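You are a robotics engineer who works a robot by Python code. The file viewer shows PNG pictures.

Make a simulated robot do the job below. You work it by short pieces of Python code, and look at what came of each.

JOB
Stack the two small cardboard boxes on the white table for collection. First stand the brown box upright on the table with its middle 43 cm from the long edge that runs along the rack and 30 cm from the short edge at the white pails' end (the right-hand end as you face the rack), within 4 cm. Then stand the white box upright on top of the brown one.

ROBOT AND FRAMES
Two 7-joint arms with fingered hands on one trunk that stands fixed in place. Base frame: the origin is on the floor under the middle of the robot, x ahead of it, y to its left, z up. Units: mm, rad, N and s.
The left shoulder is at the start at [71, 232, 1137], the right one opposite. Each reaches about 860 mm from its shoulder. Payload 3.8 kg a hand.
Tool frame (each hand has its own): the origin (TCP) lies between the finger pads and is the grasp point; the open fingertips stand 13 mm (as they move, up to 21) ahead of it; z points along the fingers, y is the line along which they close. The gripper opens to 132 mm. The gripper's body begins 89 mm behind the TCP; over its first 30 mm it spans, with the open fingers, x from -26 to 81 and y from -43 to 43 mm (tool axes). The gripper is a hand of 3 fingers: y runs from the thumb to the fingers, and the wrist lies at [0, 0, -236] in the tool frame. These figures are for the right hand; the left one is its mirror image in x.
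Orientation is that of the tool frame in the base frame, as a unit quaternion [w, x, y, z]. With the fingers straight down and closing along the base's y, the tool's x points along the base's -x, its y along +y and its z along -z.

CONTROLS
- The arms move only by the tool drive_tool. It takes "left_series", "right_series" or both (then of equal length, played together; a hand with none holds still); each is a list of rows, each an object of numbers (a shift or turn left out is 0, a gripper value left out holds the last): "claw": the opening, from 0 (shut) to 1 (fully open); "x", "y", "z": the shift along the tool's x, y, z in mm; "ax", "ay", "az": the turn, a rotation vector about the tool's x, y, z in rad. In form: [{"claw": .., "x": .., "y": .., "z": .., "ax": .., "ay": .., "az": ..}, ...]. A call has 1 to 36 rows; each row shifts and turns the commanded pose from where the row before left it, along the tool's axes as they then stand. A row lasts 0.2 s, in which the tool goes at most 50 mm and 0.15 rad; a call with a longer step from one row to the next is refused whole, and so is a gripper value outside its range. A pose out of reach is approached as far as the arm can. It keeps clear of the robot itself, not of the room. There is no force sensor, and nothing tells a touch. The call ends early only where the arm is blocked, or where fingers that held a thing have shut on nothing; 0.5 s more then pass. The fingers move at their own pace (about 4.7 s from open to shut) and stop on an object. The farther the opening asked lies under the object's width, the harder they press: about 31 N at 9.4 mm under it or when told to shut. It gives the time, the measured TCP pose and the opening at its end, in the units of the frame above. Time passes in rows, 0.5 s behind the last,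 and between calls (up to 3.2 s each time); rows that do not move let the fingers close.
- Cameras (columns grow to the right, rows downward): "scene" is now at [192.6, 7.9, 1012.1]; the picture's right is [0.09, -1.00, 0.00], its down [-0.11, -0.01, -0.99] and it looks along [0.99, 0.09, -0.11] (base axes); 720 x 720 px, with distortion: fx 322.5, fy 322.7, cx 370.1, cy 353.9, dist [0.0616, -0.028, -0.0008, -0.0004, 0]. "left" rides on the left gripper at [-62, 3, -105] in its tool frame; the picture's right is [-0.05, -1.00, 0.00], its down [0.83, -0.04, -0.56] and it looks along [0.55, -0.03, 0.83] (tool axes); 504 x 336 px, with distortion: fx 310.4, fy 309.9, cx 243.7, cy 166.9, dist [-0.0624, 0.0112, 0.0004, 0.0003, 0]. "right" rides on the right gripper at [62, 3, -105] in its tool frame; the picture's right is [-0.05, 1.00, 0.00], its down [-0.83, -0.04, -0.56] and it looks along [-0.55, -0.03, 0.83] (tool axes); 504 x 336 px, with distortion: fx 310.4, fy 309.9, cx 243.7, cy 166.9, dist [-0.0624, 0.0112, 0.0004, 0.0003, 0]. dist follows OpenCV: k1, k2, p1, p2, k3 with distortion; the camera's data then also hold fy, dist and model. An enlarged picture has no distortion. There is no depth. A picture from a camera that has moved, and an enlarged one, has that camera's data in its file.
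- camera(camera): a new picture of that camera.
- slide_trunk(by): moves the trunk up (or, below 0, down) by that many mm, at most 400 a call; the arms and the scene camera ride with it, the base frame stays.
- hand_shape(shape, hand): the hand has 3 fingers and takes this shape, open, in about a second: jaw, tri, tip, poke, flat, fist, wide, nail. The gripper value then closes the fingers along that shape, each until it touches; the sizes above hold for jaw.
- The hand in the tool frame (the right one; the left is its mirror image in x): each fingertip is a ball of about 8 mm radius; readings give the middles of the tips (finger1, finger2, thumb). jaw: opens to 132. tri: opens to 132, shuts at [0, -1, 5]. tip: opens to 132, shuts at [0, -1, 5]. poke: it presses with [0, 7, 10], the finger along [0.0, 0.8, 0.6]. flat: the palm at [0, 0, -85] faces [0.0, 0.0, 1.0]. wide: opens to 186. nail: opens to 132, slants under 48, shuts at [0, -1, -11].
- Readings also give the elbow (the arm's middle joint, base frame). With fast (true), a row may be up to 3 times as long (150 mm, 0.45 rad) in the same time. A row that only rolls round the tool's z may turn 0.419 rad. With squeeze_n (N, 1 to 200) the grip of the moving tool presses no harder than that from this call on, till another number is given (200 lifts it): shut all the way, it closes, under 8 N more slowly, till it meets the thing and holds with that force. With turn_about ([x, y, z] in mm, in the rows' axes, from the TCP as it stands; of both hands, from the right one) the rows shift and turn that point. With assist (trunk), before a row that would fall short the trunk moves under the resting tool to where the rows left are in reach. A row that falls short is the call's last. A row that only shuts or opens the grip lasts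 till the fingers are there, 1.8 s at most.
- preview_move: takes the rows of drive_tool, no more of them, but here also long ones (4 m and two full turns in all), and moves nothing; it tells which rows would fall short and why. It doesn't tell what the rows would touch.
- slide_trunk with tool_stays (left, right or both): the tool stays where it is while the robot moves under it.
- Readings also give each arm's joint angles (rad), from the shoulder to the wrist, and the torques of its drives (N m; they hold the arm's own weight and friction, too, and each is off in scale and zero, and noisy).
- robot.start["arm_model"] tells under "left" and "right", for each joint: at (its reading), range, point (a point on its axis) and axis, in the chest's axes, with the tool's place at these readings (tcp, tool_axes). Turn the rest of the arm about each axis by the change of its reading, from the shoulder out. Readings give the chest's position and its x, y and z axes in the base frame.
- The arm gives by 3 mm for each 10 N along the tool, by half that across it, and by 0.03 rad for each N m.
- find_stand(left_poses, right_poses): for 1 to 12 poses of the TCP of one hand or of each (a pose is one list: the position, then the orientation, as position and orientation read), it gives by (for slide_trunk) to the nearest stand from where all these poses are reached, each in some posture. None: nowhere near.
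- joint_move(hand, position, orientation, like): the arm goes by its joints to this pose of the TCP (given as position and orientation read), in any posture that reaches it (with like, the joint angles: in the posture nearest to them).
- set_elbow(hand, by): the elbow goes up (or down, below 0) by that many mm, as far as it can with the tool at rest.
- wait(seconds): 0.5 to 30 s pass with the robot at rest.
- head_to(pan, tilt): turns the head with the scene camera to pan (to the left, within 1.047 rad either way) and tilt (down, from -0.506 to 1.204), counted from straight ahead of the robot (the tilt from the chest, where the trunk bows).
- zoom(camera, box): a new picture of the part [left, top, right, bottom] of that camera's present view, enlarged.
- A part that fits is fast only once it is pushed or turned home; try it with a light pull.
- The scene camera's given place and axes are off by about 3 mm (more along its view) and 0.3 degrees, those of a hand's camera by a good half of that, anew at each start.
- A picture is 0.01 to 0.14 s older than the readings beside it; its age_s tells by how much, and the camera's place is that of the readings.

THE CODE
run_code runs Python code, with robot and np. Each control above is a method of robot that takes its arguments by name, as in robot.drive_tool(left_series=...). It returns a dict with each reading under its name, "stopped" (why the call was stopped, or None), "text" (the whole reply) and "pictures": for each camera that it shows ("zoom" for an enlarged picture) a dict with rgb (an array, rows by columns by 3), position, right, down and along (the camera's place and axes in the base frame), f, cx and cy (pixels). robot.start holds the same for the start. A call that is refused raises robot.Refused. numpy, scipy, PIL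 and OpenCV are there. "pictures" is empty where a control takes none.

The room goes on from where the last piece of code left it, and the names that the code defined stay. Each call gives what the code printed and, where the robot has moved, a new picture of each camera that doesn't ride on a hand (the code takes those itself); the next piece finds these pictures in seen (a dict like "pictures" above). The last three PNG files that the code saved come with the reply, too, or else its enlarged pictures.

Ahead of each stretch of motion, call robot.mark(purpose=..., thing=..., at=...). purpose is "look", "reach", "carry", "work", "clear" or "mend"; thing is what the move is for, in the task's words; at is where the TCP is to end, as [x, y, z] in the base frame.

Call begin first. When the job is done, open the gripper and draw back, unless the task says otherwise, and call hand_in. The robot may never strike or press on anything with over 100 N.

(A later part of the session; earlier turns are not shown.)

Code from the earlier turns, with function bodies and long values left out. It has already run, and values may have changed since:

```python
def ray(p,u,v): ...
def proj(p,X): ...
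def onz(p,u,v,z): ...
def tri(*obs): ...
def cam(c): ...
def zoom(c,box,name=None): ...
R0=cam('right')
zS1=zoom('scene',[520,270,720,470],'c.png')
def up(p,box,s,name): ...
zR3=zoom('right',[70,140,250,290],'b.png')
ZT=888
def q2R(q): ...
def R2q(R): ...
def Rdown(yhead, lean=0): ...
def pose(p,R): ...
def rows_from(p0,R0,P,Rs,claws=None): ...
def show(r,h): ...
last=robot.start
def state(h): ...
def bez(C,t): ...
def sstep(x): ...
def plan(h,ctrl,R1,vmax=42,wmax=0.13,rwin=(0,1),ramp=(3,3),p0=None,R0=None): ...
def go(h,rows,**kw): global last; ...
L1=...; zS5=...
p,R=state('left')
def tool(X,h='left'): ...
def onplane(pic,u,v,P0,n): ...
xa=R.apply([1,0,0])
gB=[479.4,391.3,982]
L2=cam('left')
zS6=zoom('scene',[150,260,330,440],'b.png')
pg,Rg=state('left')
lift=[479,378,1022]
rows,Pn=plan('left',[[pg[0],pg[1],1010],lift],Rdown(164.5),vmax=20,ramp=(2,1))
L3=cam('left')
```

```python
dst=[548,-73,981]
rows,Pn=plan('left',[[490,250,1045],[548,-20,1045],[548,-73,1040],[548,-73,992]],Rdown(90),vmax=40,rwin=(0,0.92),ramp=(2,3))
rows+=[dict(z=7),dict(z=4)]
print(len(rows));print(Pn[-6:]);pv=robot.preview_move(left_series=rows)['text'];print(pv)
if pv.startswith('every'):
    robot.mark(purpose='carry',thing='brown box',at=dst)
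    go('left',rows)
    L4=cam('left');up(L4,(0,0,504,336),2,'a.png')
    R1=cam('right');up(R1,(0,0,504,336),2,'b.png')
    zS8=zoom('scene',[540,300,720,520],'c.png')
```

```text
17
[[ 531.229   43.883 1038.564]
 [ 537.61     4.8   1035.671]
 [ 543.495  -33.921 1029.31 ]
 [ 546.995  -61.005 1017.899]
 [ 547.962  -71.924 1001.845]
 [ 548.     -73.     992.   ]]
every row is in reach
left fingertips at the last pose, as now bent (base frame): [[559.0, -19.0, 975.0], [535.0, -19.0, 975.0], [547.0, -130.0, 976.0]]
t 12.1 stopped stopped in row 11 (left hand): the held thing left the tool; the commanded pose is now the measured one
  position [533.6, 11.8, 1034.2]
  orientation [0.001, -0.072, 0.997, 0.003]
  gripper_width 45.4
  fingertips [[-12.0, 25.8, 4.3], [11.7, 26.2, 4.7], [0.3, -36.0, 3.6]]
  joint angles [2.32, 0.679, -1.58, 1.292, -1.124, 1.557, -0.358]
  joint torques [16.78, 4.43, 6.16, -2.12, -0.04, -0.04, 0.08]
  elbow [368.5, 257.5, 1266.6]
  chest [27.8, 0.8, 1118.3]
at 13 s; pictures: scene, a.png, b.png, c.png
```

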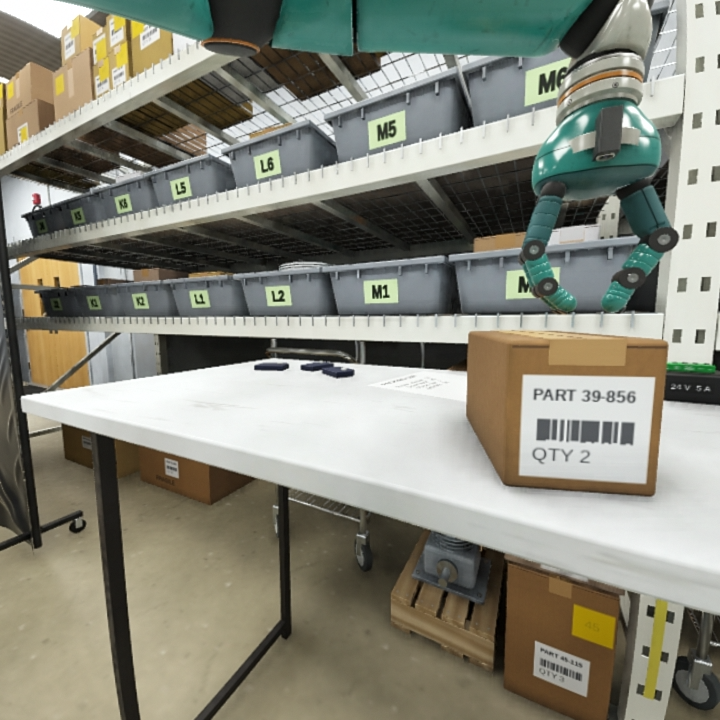

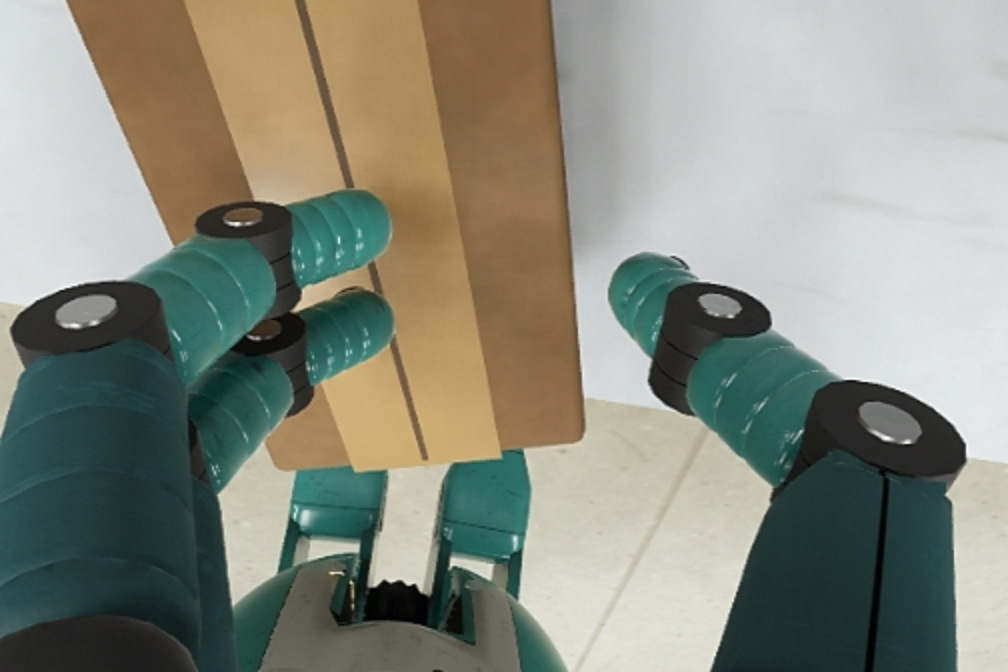

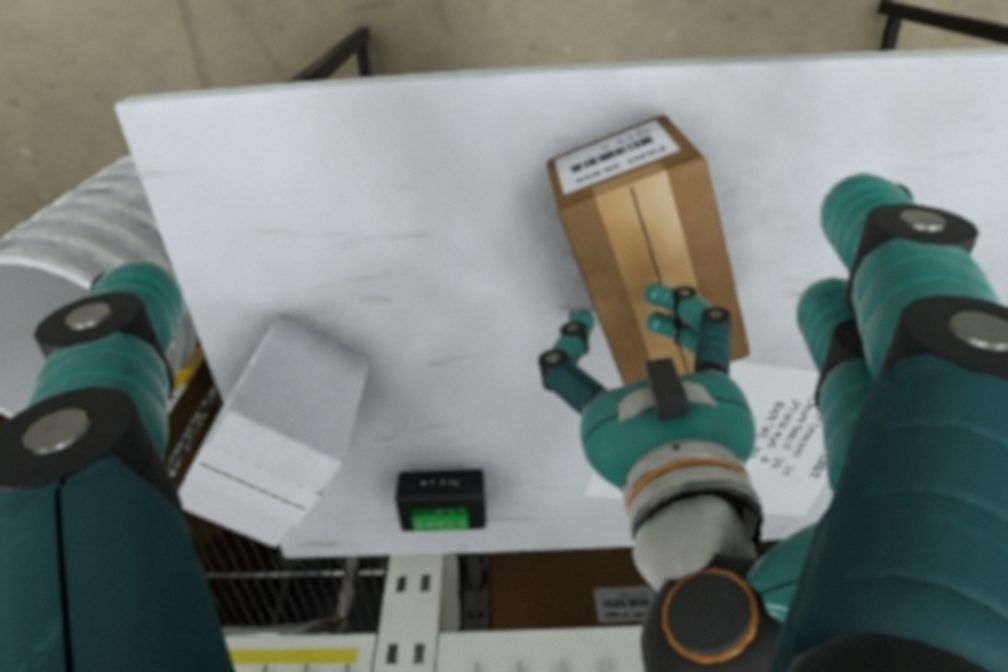

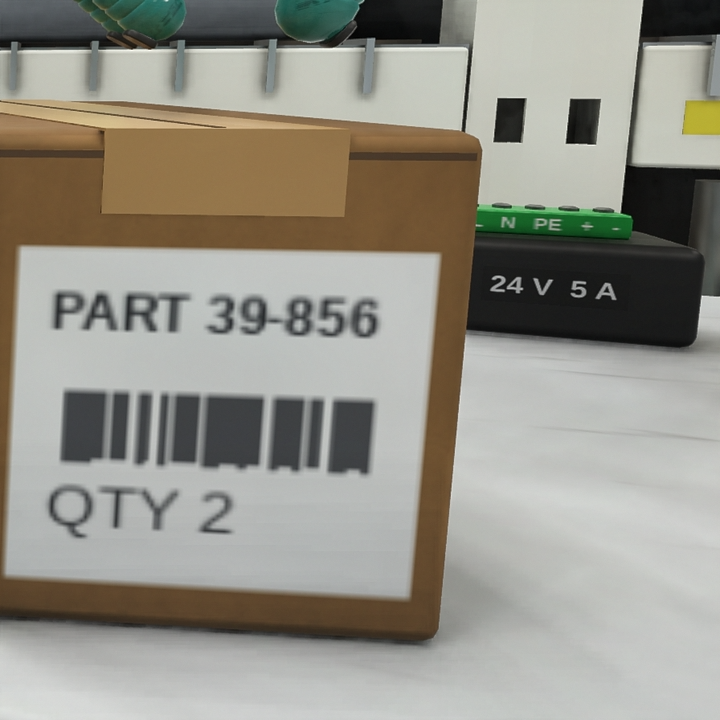

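```python
print(last['text'][:200])
pts=[]
for u,v in [(276,471),(586,440),(67,2),(551,2),(425,460),(298,2)]:
    X=onz(L4,u/2-.25,v/2-.25,998); pts.append(X); print(X,tool(X))
d=pts[5]-pts[4];print('heading',np.degrees(np.arctan2(d[1],d[0])))
for u,v in [(557,210),(706,156),(750,356)]: print('R',onz(R1,u/2-.25,v/2-.25,998))
for u,v in [(546,163),(663,114)]: print('Rb',onz(R1,u/2-.25,v/2-.25,888))
S2=seen['scene']
print('S',onz(S2,503,486,888),onz(S2,655,497,888),onz(S2,466,419,888))
print(tri((L4,586/2,440/2),(zS8,483,137),(R1,557/2,210/2)))
xa=Rg.apply([1,0,0])
for (u,v,x) in [(518,183,11),(418,75,0),(167,175,23),(166,298,21),(185,368,12),(250,42,12)]:
    print(Rg.inv().apply(onplane(zS6,u,v,pg+xa*x,xa)-pg))
print('paper',onz(R1,586/2,494/2,888),onz(R0,294,247,888))
```

```text
time_s: 12.1
left_position: [533.6, 11.8, 1034.2]
left_orientation: [0.001, -0.072, 0.997, 0.003]
left_gripper_width: 45.4
left_shape: jaw
left_fingertips: [[-12.0, 25.8, 4.3], [11.7, 26.2, 4.7], [0.3
[436.639  61.284 998.   ] [88.933 62.69  36.351]
[470.094 -33.333 998.   ] [ 69.42  -35.75   35.823]
[567.487 106.464 998.   ] [-47.049  88.599  36.833]
[585.361   7.03  998.   ] [-50.45  -12.37   36.251]
[451.654  14.306 998.   ] [80.823 14.044 36.087]
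[575.659  58.058 998.   ] [-48.181  39.523  36.549]
heading 19.43401856921124
R [468.987 -30.701 998.   ]
R [436.188  65.87  998.   ]
R [599.64  123.436 998.   ]
Rb [472.812 -29.25  888.   ]
Rb [437.045  64.43  888.   ]
S [439.931  61.717 888.   ] [475.417 -34.404 888.   ] [594.829 118.83  888.   ]
(array([469.773, -31.989, 998.877]), [1.5, 0.4, 1.7])
[ 11.    -61.297 -48.192]
[  0.    -31.107 -83.642]
[ 23.     58.588 -46.915]
[ 21.     60.124 -13.01 ]
[12.    52.902  7.774]
[ 12.     29.214 -86.978]
paper [876.996  18.332 888.   ] [877.233  20.343 888.   ]
at 13 s; pictures: none, as the robot has not moved
```

```python
pre=[533.9,43.2,1028]
rows,Pn=plan('left',[pre],Rdown(109.4),vmax=8,ramp=(1,1))
for r_ in rows: r_['claw']=1.0
rows+=[dict(claw=1.0)]
print(len(rows))
robot.mark(purpose='mend',thing='brown box',at=[533.9,43.2,968])
go('left',rows,squeeze_n=200)
L5=cam('left');up(L5,(0,0,504,336),2,'a.png')
zS9=zoom('scene',[470,170,710,410],'b.png')
```

```text
7
t 14.7 stopped None
  position [534.8, 42.1, 1027.8]
  orientation [-0.001, -0.166, 0.986, 0.001]
  gripper_width 131.3
  fingertips [[-11.8, 74.5, 4.6], [12.4, 74.1, 5.1], [-0.5, -74.7, 4.9]]
  joint angles [2.309, 0.77, -1.604, 1.374, -1.122, 1.529, -0.187]
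  joint torques [15.68, 3.93, 5.68, -2.46, -0.01, 0.04, 0.03]
  elbow [361.8, 286.4, 1265.3]
  chest [27.9, 0.3, 1118.3]
at 15 s; pictures: scene, a.png, b.png
```

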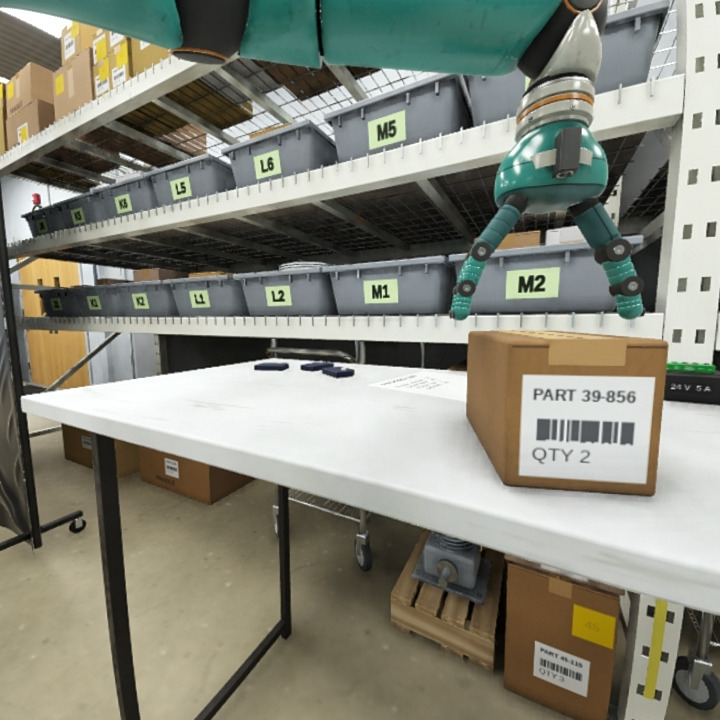

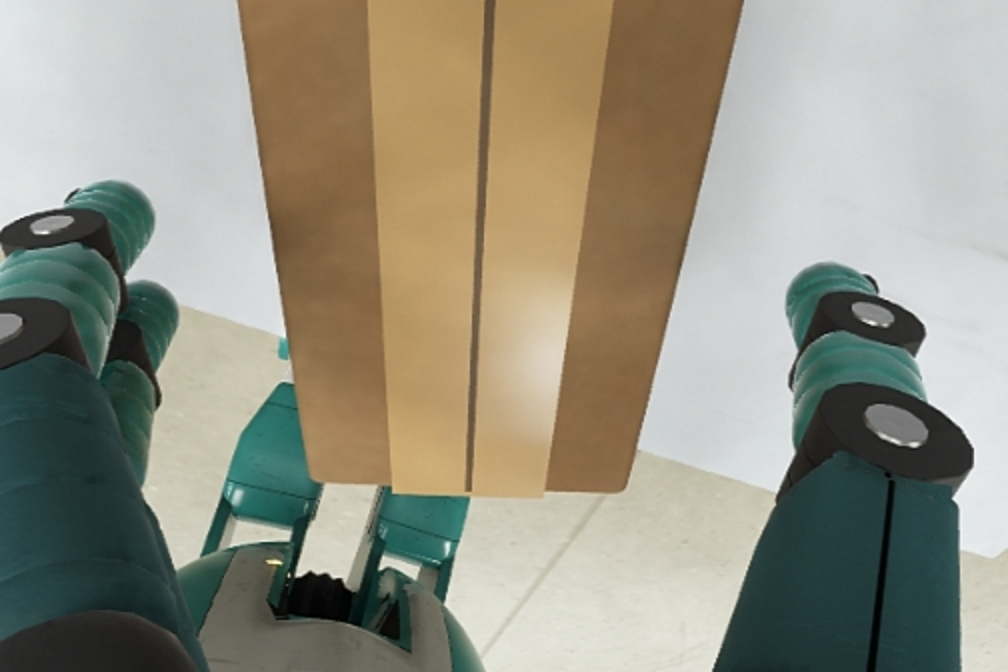

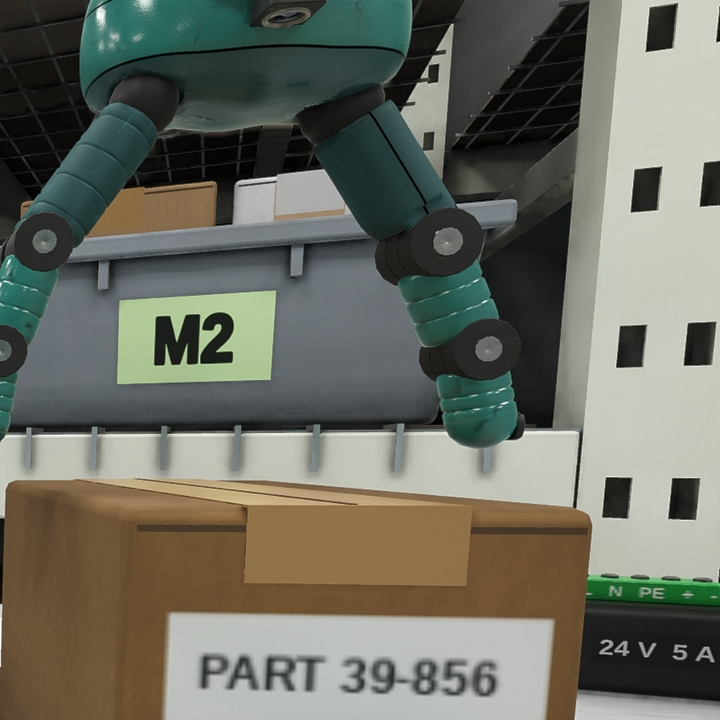

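```python
for u,v in [(310,483),(626,493),(237,2),(743,2),(469,491),(489,2)]:
    X=onz(L5,u/2-.25,v/2-.25,998); print(X,tool(X))
gB=[534.3,42.8,968]
rows,Pn=plan('left',[gB],Rdown(109.2),vmax=25,ramp=(1,2))
rows+= [dict(claw=0.0)]
print(len(rows))
robot.mark(purpose='mend',thing='brown box',at=gB)
go('left',rows)
L6=cam('left');up(L6,(0,0,504,336),2,'a.png')
zS10=zoom('scene',[440,200,680,440],'b.png')
```

```text
[434.942  60.985 998.   ] [88.12  50.472 30.061]
[468.754 -33.523 998.   ] [ 87.118 -49.897  29.828]
[563.149 105.842 998.   ] [-47.706  50.877  29.839]
[600.704  13.499 998.   ] [-52.954 -48.672  29.601]
[450.861  13.238 998.   ] [88.713  0.145 29.946]
[581.328  59.596 998.   ] [-49.74    1.228  29.721]
5
t 18.0 stopped None
  position [534.2, 41.6, 969.2]
  orientation [-0.001, -0.165, 0.986, 0.002]
  gripper_width 92.9
  fingertips [[-12.2, 53.7, 5.6], [12.4, 54.3, 5.0], [0.1, -54.9, 3.1]]
  joint angles [2.222, 0.761, -1.632, 1.436, -1.192, 1.428, -0.15]
  joint torques [16.85, 3.88, 5.94, -2.67, 0.01, 0.28, 0.0]
  elbow [376.2, 288.6, 1237.0]
  chest [28.4, -0.4, 1118.2]
at 18 s; pictures: scene, a.png, b.png
```

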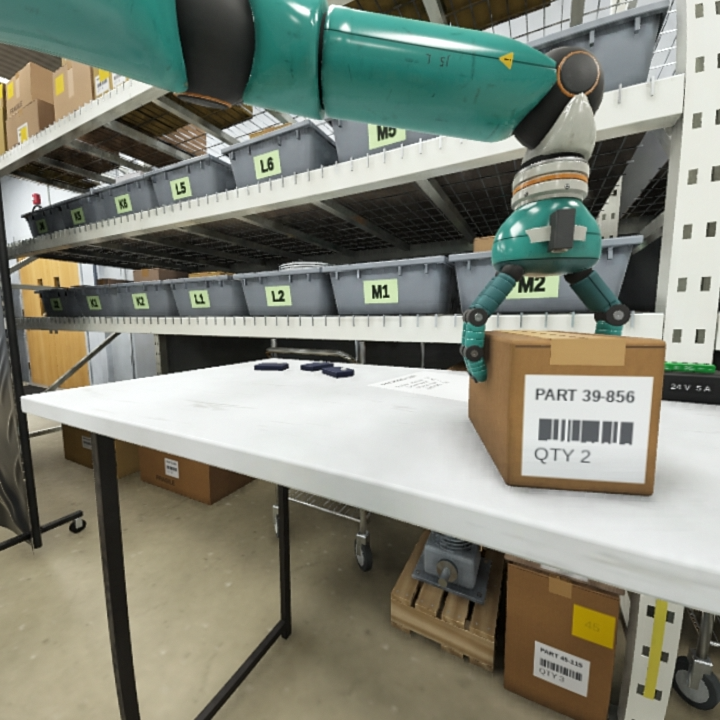

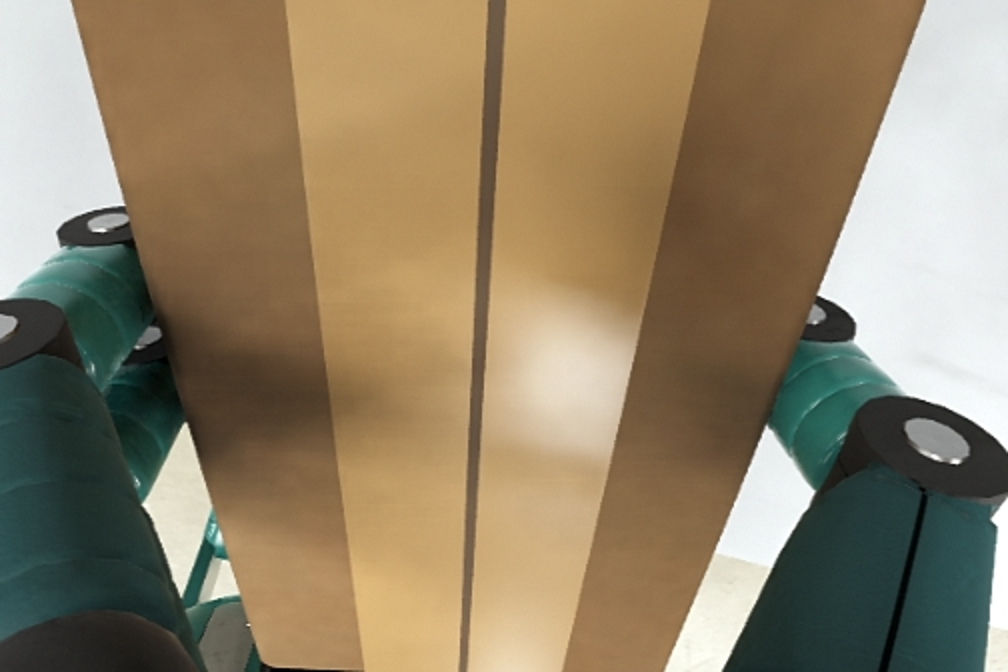

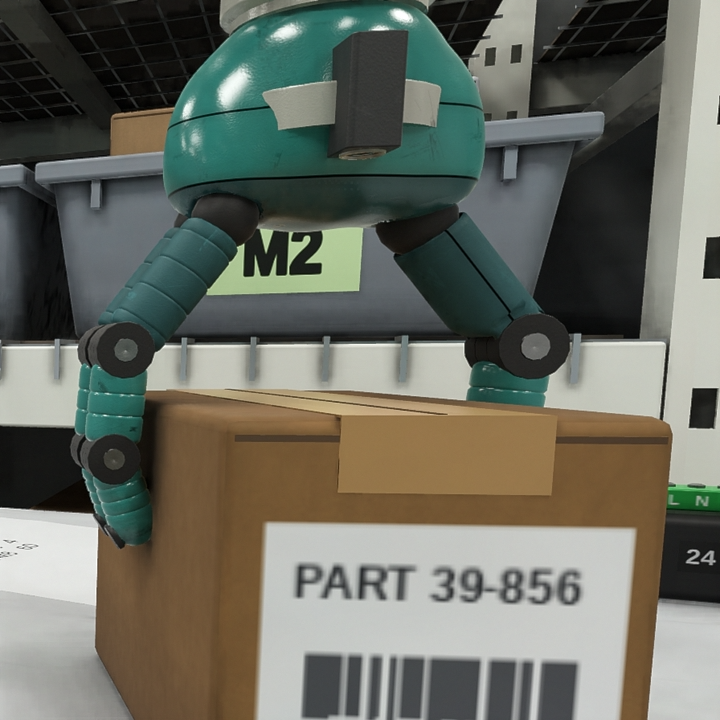

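```python
for u,v in [(260,667),(666,670),(74,2),(925,2),(463,668),(497,2)]:
    X=onz(L6,u/2-.25,v/2-.25,998); print(X,tool(X))
pg,Rg=state('left')
dst=[549,-75,968.5]
rows,Pn=plan('left',[[pg[0],pg[1],1000],[541,-17,985],[549,-75,1000],dst],Rdown(90),vmax=20,rwin=(0.08,0.9),ramp=(3,4))
print(len(rows));print(Pn);pv=robot.preview_move(left_series=rows)['text'];print(pv)
if pv.startswith('every'):
    robot.mark(purpose='carry',thing='brown box',at=dst)
    go('left',rows)
    L7=cam('left');up(L7,(0,0,504,336),2,'a.png')
    R2=cam('right');up(R2,(0,0,504,336),2,'b.png')
    zS11=zoom('scene',[520,300,720,520],'c.png')
```

```text
[436.057  60.983 998.   ] [ 86.523  50.402 -28.471]
[472.619 -29.719 998.   ] [ 81.483 -47.261 -28.895]
[570.708 106.722 998.   ] [-55.683  49.811 -28.66 ]
[606.876  17.951 998.   ] [-60.98  -45.898 -29.077]
[455.518  15.929 998.   ] [ 82.791   1.467 -28.685]
[587.871  62.205 998.   ] [-57.417   2.132 -28.867]
11
[[534.265  41.045 973.736]
 [534.847  36.109 981.251]
 [536.333  23.756 986.856]
 [538.538   5.791 989.637]
 [540.813 -12.377 990.459]
 [543.131 -30.557 990.142]
 [545.481 -48.648 988.421]
 [547.341 -62.713 984.829]
 [548.543 -71.647 978.728]
 [548.955 -74.673 972.146]
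 [549.    -75.    968.5  ]]
every row is in reach
left fingertips at the last pose, as now bent (base frame): [[561.0, -19.0, 963.0], [537.0, -19.0, 963.0], [550.0, -128.0, 965.0]]
t 20.5 stopped None
  position [552.0, -73.3, 969.3]
  orientation [0.002, -0.005, 1.0, 0.0]
  gripper_width 90.0
  fingertips [[-12.2, 53.7, 5.6], [12.4, 54.3, 5.0], [-0.3, -53.7, 3.8]]
  joint angles [2.244, 0.387, -1.595, 1.014, -1.176, 1.489, -0.503]
  joint torques [18.24, 6.54, 5.74, -2.21, -0.02, -0.04, 0.04]
  elbow [377.4, 171.4, 1219.6]
  chest [29.9, 0.1, 1116.9]
at 21 s; pictures: scene, a.png, b.png, c.png
```

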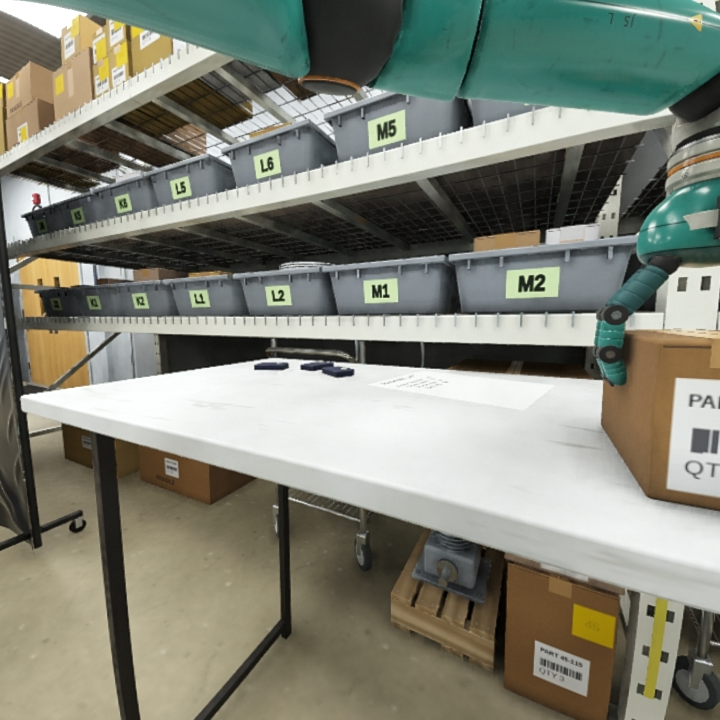

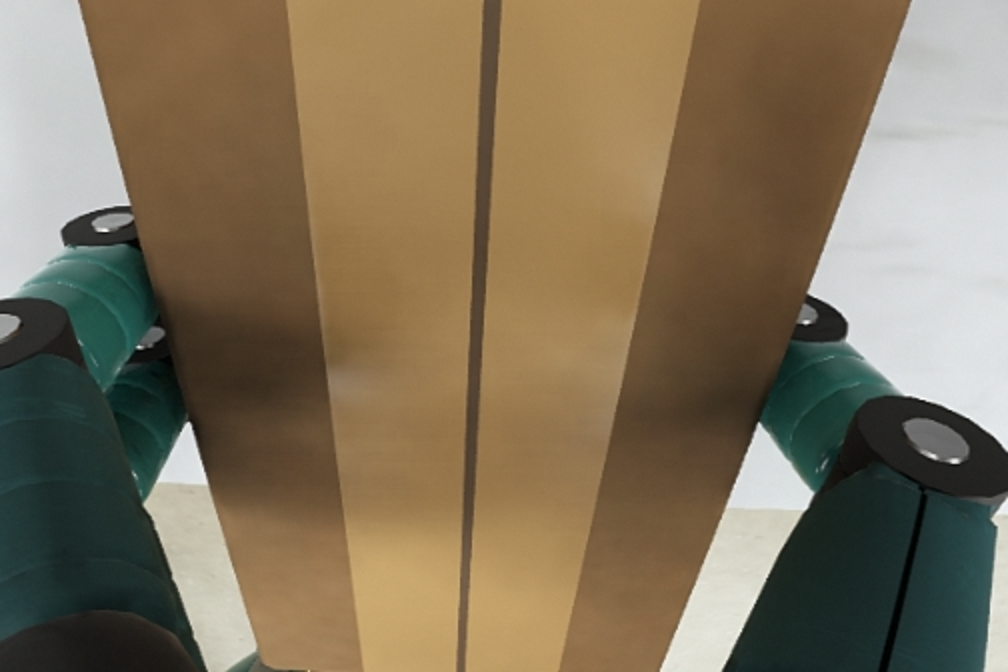

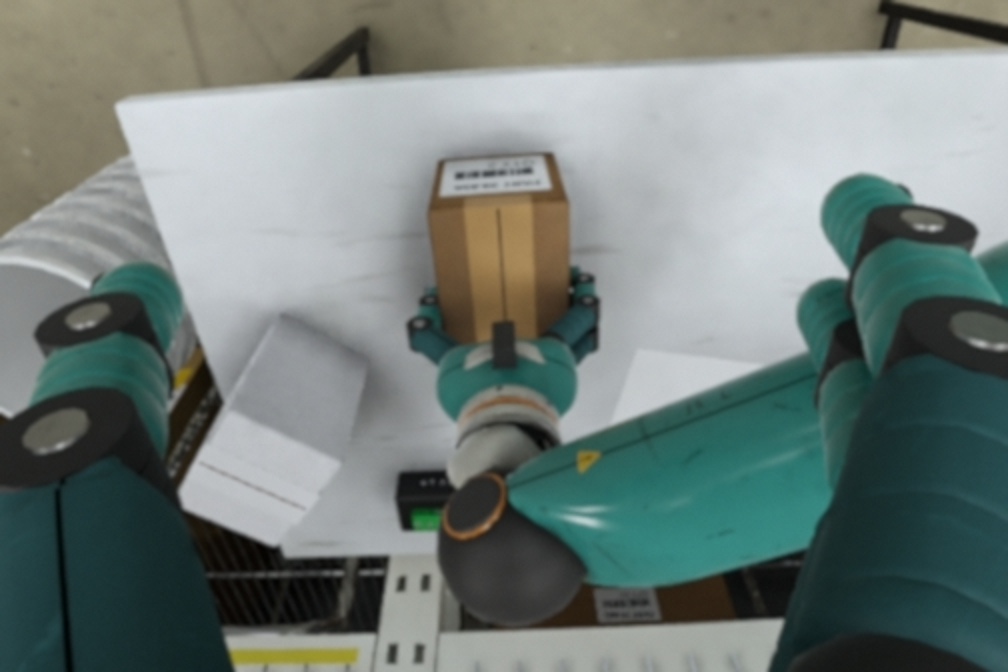

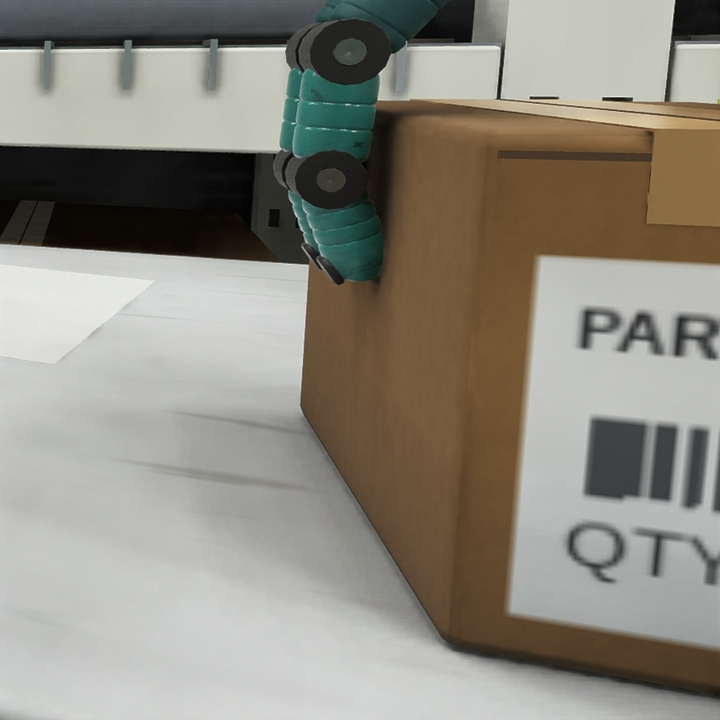

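```python
away=[450,260,1110]
p,R=state('left')
rows,Pn=plan('left',[[p[0],p[1],1050],[p[0],p[1],1110],[520,40,1110],away],Rdown(115),vmax=44,rwin=(0.25,1),ramp=(1,2))
print(Pn[:5])
rows=[dict(claw=1.0)]+rows
pv=robot.preview_move(left_series=rows)['text'];print(len(rows),pv)
if pv.startswith('every'):
    robot.mark(purpose='clear',thing='brown box',at=away)
    go('left',rows)
    R3=cam('right');up(R3,(0,0,504,336),2,'b.png')
    zR7=zoom('right',[170,65,340,225],'a.png')
```

```text
[[ 551.963  -73.17   990.124]
 [ 550.792  -69.083 1031.477]
 [ 545.425  -50.612 1067.814]
 [ 535.441  -16.788 1089.35 ]
 [ 523.897   21.773 1099.823]]
13 every row is in reach
left fingertips at the last pose, as now bent (base frame): [[437.0, 315.0, 1103.0], [415.0, 305.0, 1103.0], [471.0, 212.0, 1104.0]]
t 24.7 stopped None
  position [448.2, 259.9, 1109.1]
  orientation [-0.002, -0.214, 0.977, -0.002]
  gripper_width 131.3
  fingertips [[-12.0, 74.2, 6.4], [12.3, 74.1, 6.2], [-0.9, -74.4, 4.3]]
  joint angles [2.396, 1.45, -1.543, 1.798, -1.072, 1.751, -0.264]
  joint torques [10.71, -1.23, 5.7, -2.9, -0.07, 0.13, 0.02]
  elbow [242.6, 468.0, 1278.8]
  chest [29.5, -0.0, 1117.3]
at 25 s; pictures: scene, b.png, a.png
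```

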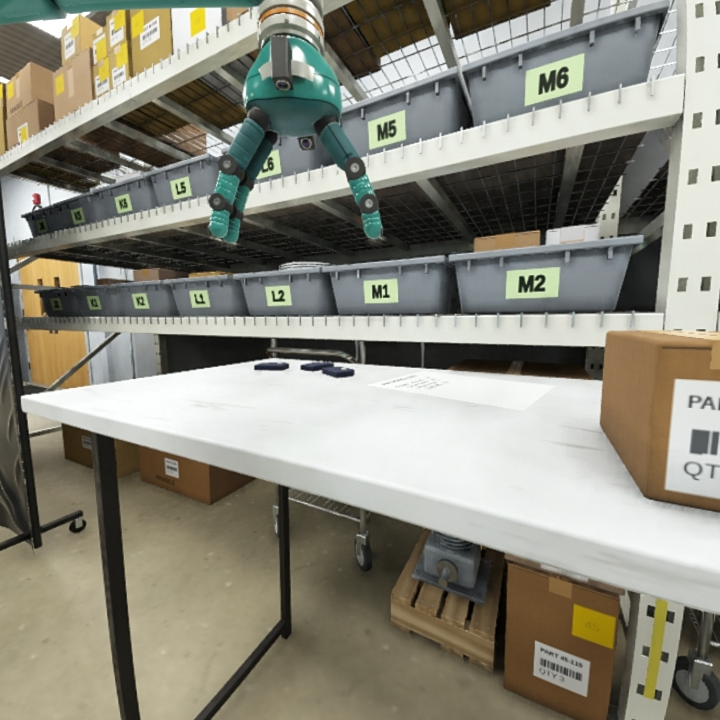

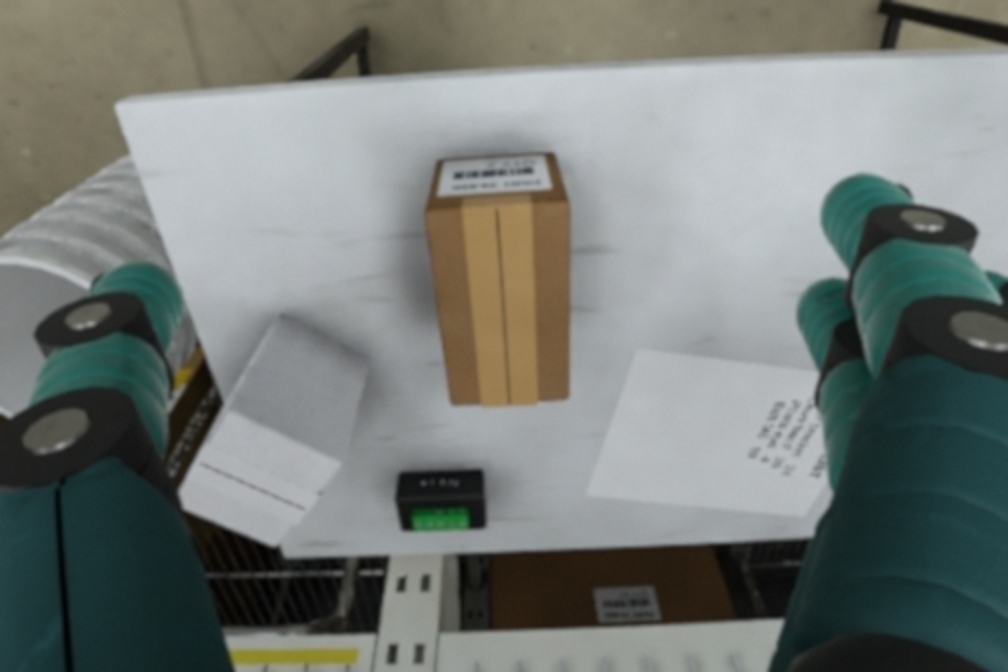

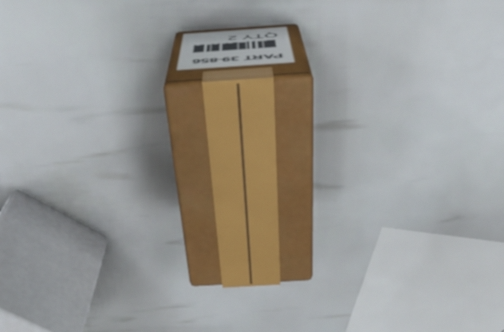

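```python
C=np.array([onz(zR7,u,v,998) for u,v in [(164,83),(314,74),(312,280),(190,286)]]);print(C,C.mean(0))
print('w',np.linalg.norm(C[0]-C[1]),np.linalg.norm(C[2]-C[3]),'l',np.linalg.norm(C[1]-C[2]),np.linalg.norm(C[0]-C[3]))
print('corners',onz(R3,115/2,104/2,888),onz(R3,283/2,556/2,888))
robot.mark(purpose='look',thing='white box',at=[364.3,-73.7,1286.3])
last=robot.head_to(pan=-0.3,tilt=0.11)
S3=cam('scene')
print(proj(S3,[[467,-25,888],[467,-122,998],[605,-286,888],[662,-206,1035]]))
zS12=zoom('scene',[270,300,460,490],'a.png')
zS13=zoom('scene',[390,285,530,425],'b.png')
```

```text
[[ 463.881 -119.919  998.   ]
 [ 463.043  -21.642  998.   ]
 [ 637.477  -19.591  998.   ]
 [ 638.285 -118.064  998.   ]] [550.671 -69.804 998.   ]
w 98.28073878988111 98.47675620781365 l 174.44580750805778 174.4140072664871
corners [ 402.971 -373.012  888.   ] [ 976.08  -372.886  888.   ]
[[270.233 468.601]
 [378.806 337.213]
 [452.697 403.669]
 [389.693 305.313]]
at 26 s; pictures: scene, a.png, b.png
```

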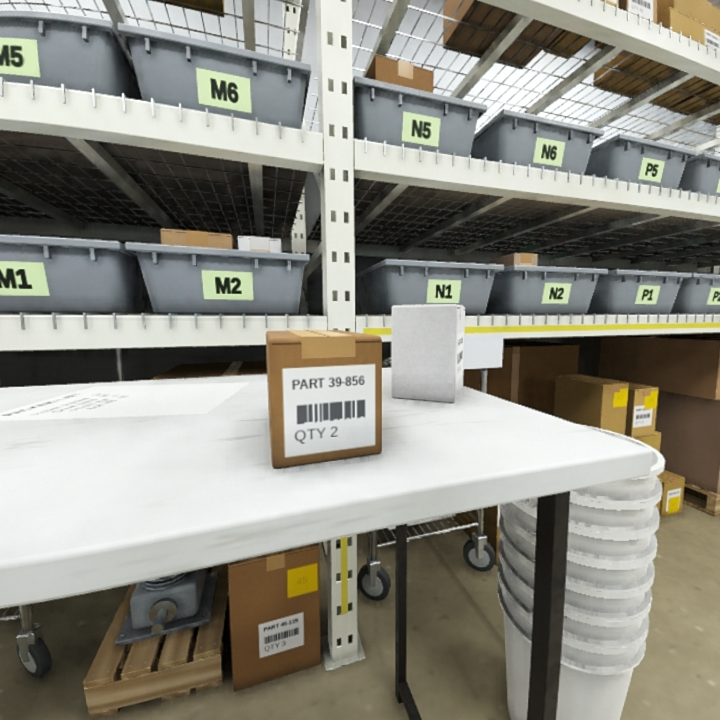

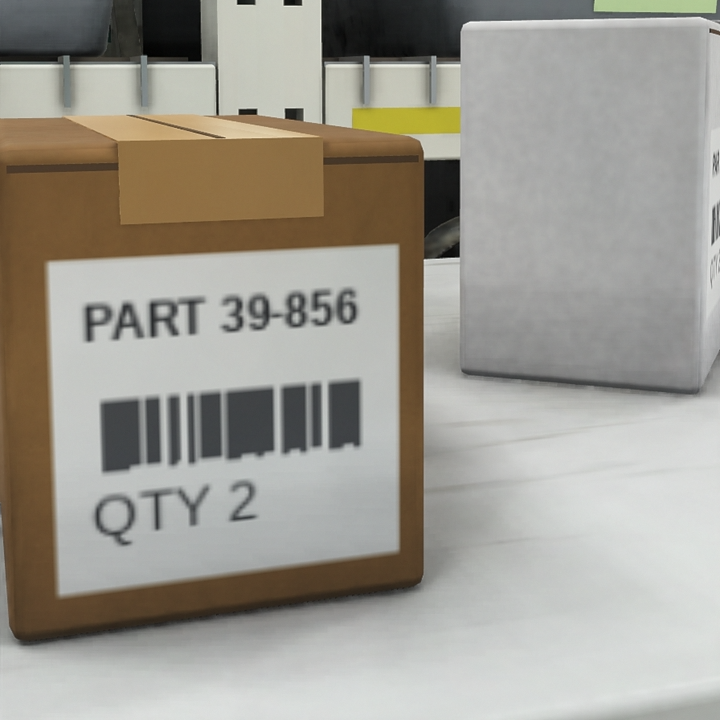

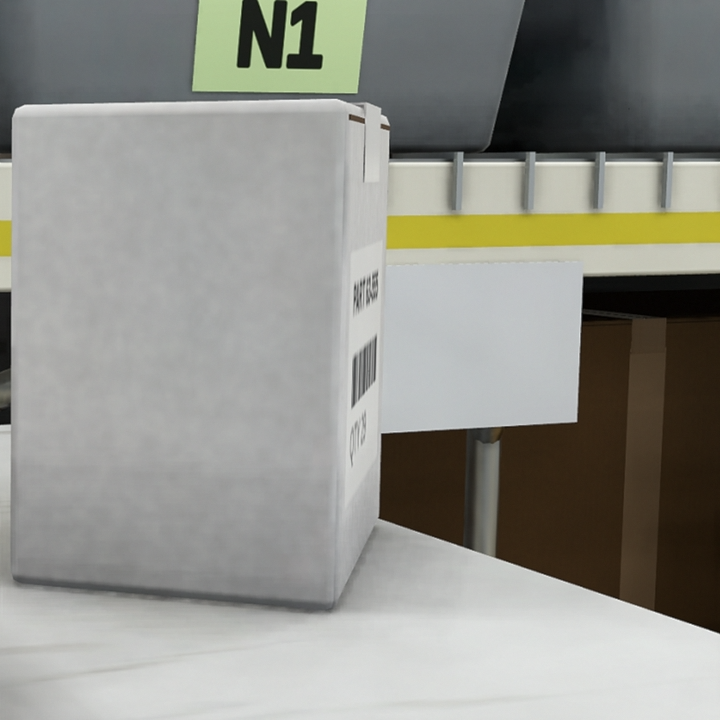

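```python
print(tri((zS13,12,106),(zR3,281,198),(zS1,149,110)),tri((zS13,345,99),(zR3,157,140),(zS1,492,99)),tri((zS13,389,118),(zR3,97,245),(zS1,511,108)))
LEAN=-20
Rw=Rdown(52,LEAN); zt=Rw.apply([0,0,1]);print(zt)
gW=np.array([683,-285,1009.5])
pre=gW-zt*68
rows,Pn=plan('right',[[520,-160,1250],gW-zt*170,pre],Rw,vmax=44,rwin=(0,0.9),ramp=(2,3))
pv=robot.preview_move(right_series=rows)['text'];print(len(rows),pv)
if pv.startswith('every'):
    robot.mark(purpose='reach',thing='white box',at=[float(x) for x in gW])
    go('right',rows)
    R4=cam('right');up(R4,(0,0,504,336),2,'a.png')
    zS14=zoom('scene',[340,230,520,410],'b.png')
```

```text
(array([ 660.776, -207.081, 1034.878]), [1.6, 1.9, 0.6]) (array([ 599.388, -282.865, 1035.061]), [1.1, 1.6, 0.6]) (array([ 702.206, -363.041, 1035.457]), [3.4, 3.9, 2.4])
[ 0.27  -0.211 -0.94 ]
13 every row is in reach
right fingertips at the last pose, as now bent (base frame): [[703.0, -207.0, 1065.0], [721.0, -221.0, 1073.0], [620.0, -331.0, 1070.0]]
t 29.2 stopped None
  position [665.0, -272.1, 1074.1]
  orientation [0.165, 0.32, 0.931, -0.056]
  gripper_width 132.1
  fingertips [[11.3, 73.5, 4.9], [-11.7, 74.0, 5.6], [-0.4, -74.3, 4.8]]
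  joint angles [2.292, 1.014, -1.695, 1.147, 1.679, -1.518, -0.33]
  joint torques [17.04, 2.69, 4.69, -2.34, -0.48, 0.22, 0.09]
  elbow [338.8, -361.4, 1265.3]
  chest [27.3, 0.1, 1117.6]
at 29 s; pictures: scene, a.png, b.png
```

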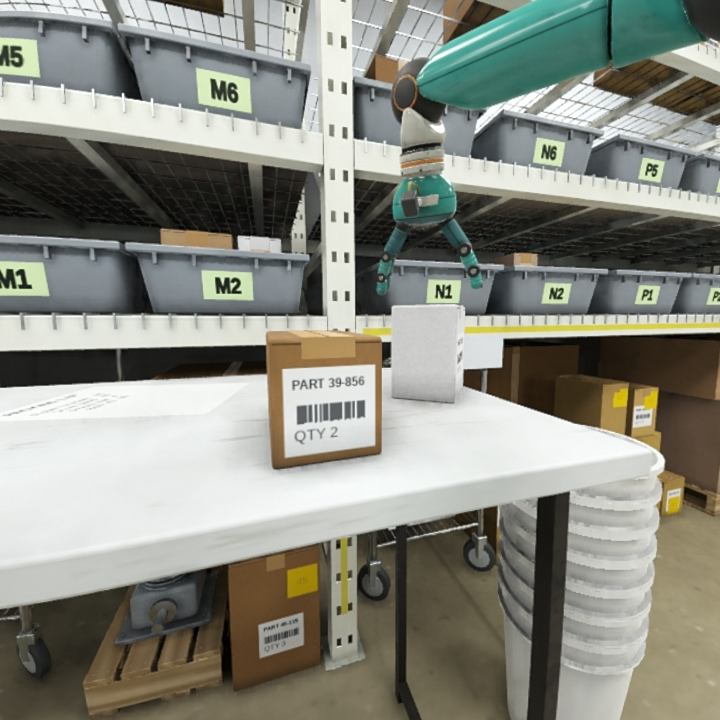

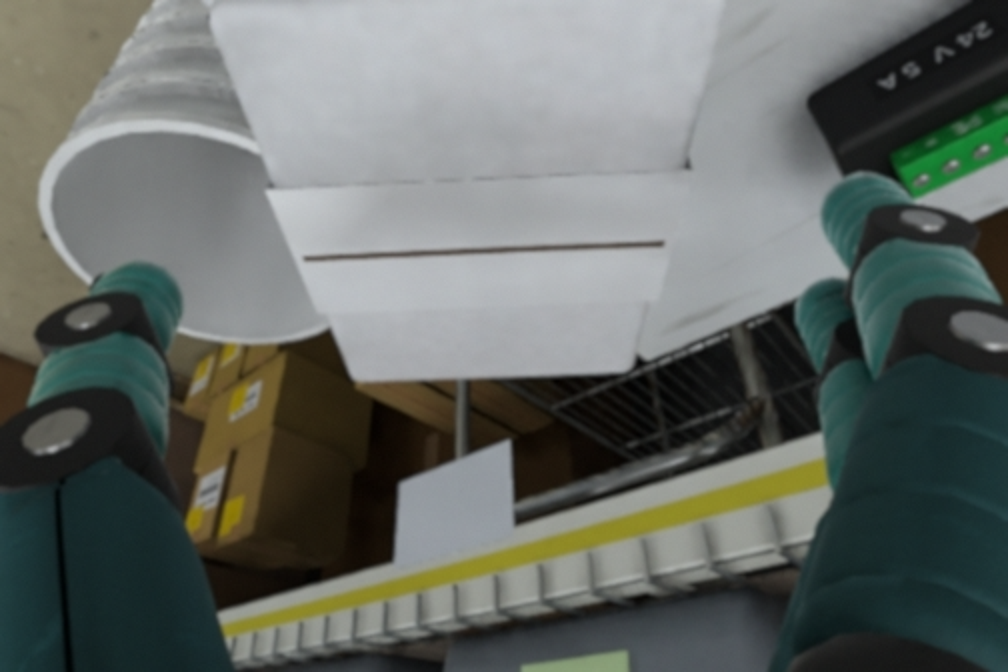

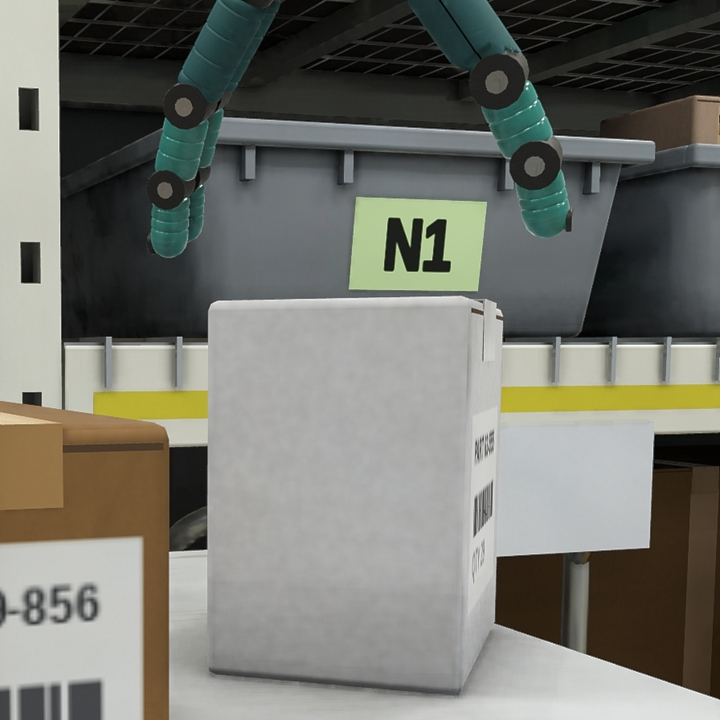

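```python
Q=[]
for u,v in [(207,5),(724,2),(354,382),(633,373),(305,259),(664,243),(274,187),(689,168)]:
    X=onz(R4,u/2-.25,v/2-.25,1035.3);Q.append(X); print(X,tool(X,'right'))
print('mid',(Q[4]+Q[5])/2,'seam',np.degrees(np.arctan2(*(Q[5]-Q[4])[1::-1])),'sides',np.degrees(np.arctan2(*(Q[2]-Q[0])[1::-1]))+90,np.degrees(np.arctan2(*(Q[3]-Q[1])[1::-1]))+90)
print('table far corner',onz(R4,645/2,361/2,888),tri((R4,645/2,361/2),(zR3,214,303)))
```

```text
[ 601.79 -285.33 1035.3 ] [ 52.49  -49.338  22.058]
[ 664.804 -213.07  1035.3  ] [47.561 46.392 23.995]
[ 704.534 -367.577 1035.3  ] [-71.113 -51.068  67.225]
[ 766.015 -291.625 1035.3  ] [-72.775  46.632  67.97 ]
[ 655.375 -328.291 1035.3  ] [-12.012 -50.292  45.628]
[ 715.004 -252.598 1035.3  ] [-12.452  46.065  45.925]
[ 635.35  -313.117 1035.3  ] [ 11.584 -50.63   37.005]
[ 696.337 -236.07  1035.3  ] [10.92  47.63  37.386]
mid [ 685.19  -290.444 1035.3  ] seam 51.76975872291729 sides 51.32277605519825 52.183126314074066
table far corner [ 977.261 -376.504  888.   ] (array([1007.46 , -388.101,  866.957]), [1.3, 1.3])
at 29 s; pictures: none, as the robot has not moved
```

```python
gW=np.array([682.5,-288.0,1009.5]);Rw=Rdown(51.8,LEAN)
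rows,Pn=plan('right',[gW],Rw,vmax=27,ramp=(1,2))
rows+=[dict(claw=0.0)]
print(len(rows))
robot.mark(purpose='reach',thing='white box',at=[float(x) for x in gW])
go('right',rows,squeeze_n=21)
R5=cam('right');up(R5,(0,0,504,336),2,'a.png')
zS15=zoom('scene',[350,250,510,410],'b.png')
```

```text
6
t 32.8 stopped None
  position [683.3, -288.1, 1009.9]
  orientation [0.165, 0.32, 0.931, -0.056]
  gripper_width 91.8
  fingertips [[11.8, 52.3, 5.0], [-12.0, 53.4, 5.5], [-0.3, -56.8, 3.4]]
  joint angles [2.168, 1.007, -1.691, 1.14, 1.628, -1.41, -0.328]
  joint torques [18.58, 2.35, 5.26, -2.48, -0.34, 0.32, 0.09]
  elbow [349.5, -369.3, 1233.1]
  chest [27.4, 0.0, 1117.6]
at 33 s; pictures: scene, a.png, b.png
```

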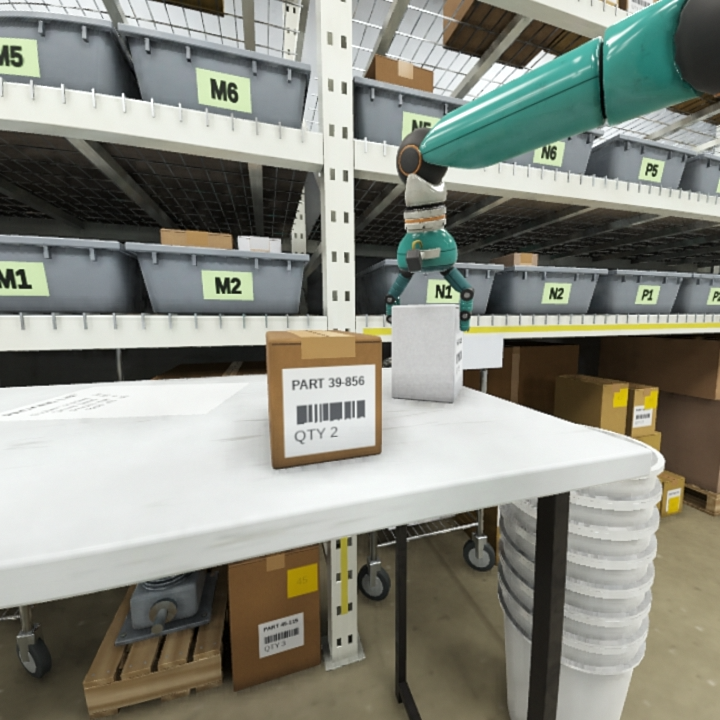

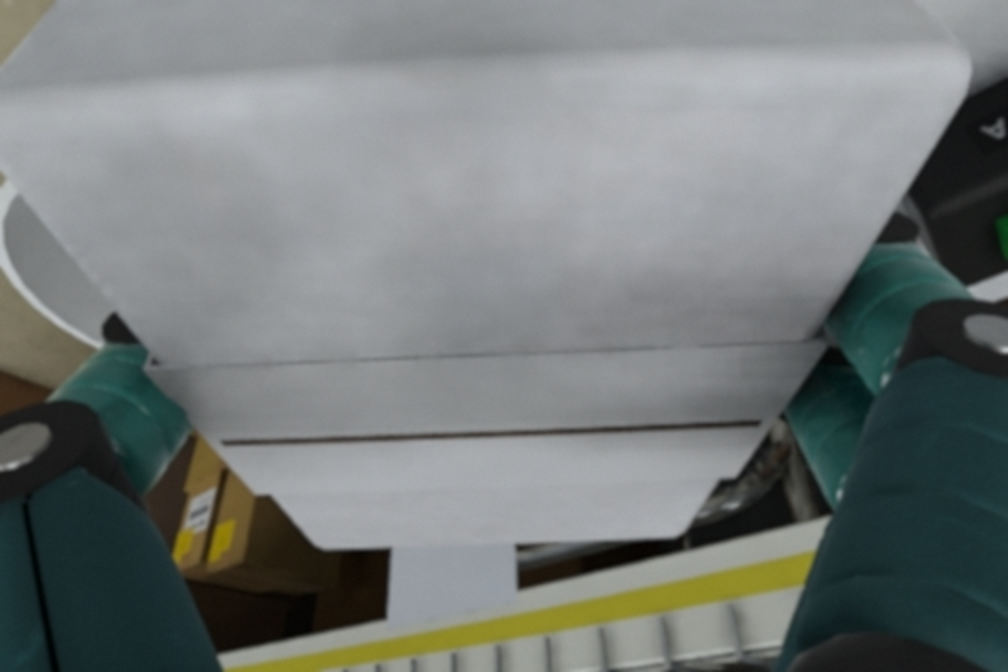

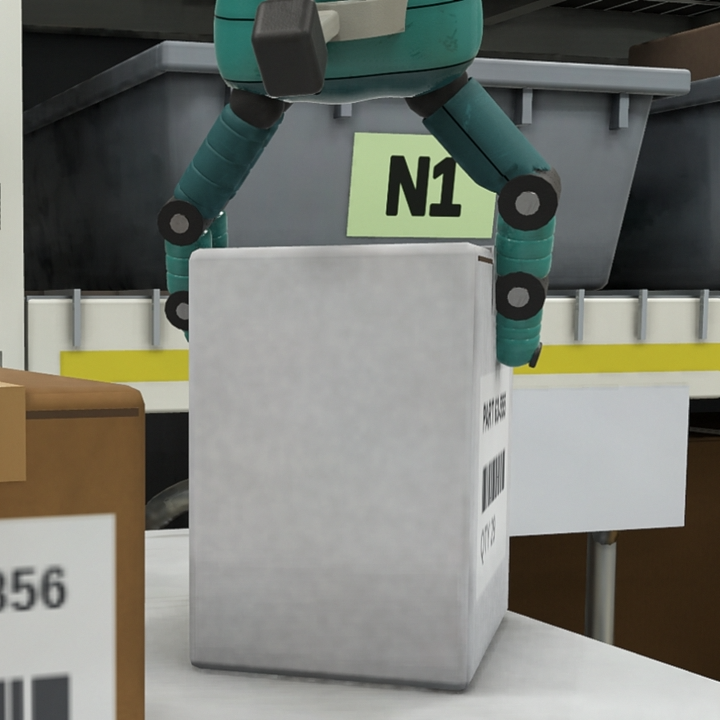

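```python
pgW,RgW=state('right')
for (u,v),(u0,v0) in [((222,443),(305,259)),((760,423),(664,243))]:
    X=onz(R5,u/2-.25,v/2-.25,1035.8); print(X,tool(X,'right'),tri((R5,u/2-.25,v/2-.25),(R4,u0/2-.25,v0/2-.25)))
rows,Pn=plan('right',[pgW+[0,0,12],pgW+[-2,5,25]],Rw,vmax=12,ramp=(2,1))
print(len(rows))
robot.mark(purpose='carry',thing='white box',at=[550,-72,1120])
go('right',rows)
R6=cam('right');up(R6,(0,0,504,336),2,'a.png')
zS16=zoom('scene',[350,250,510,410],'b.png')
```

```text
[ 654.414 -326.872 1035.8  ] [ -9.892 -48.304 -24.028] (array([ 655.447, -328.769, 1034.852]), [0.2, 0.2])
[ 713.499 -252.511 1035.8  ] [-10.699  46.669 -23.599] (array([ 715.495, -252.882, 1034.834]), [0.1, 0.1])
4
t 34.1 stopped None
  position [681.6, -283.3, 1033.9]
  orientation [0.164, 0.324, 0.93, -0.057]
  gripper_width 91.3
  fingertips [[11.8, 52.3, 5.0], [-12.0, 53.4, 5.5], [-0.3, -56.8, 3.4]]
  joint angles [2.218, 0.99, -1.716, 1.107, 1.665, -1.442, -0.342]
  joint torques [20.51, 3.63, 5.73, -2.67, -0.7, 0.17, 0.14]
  elbow [348.0, -362.2, 1245.3]
  chest [27.6, 0.2, 1118.3]
at 34 s; pictures: scene, a.png, b.png
```

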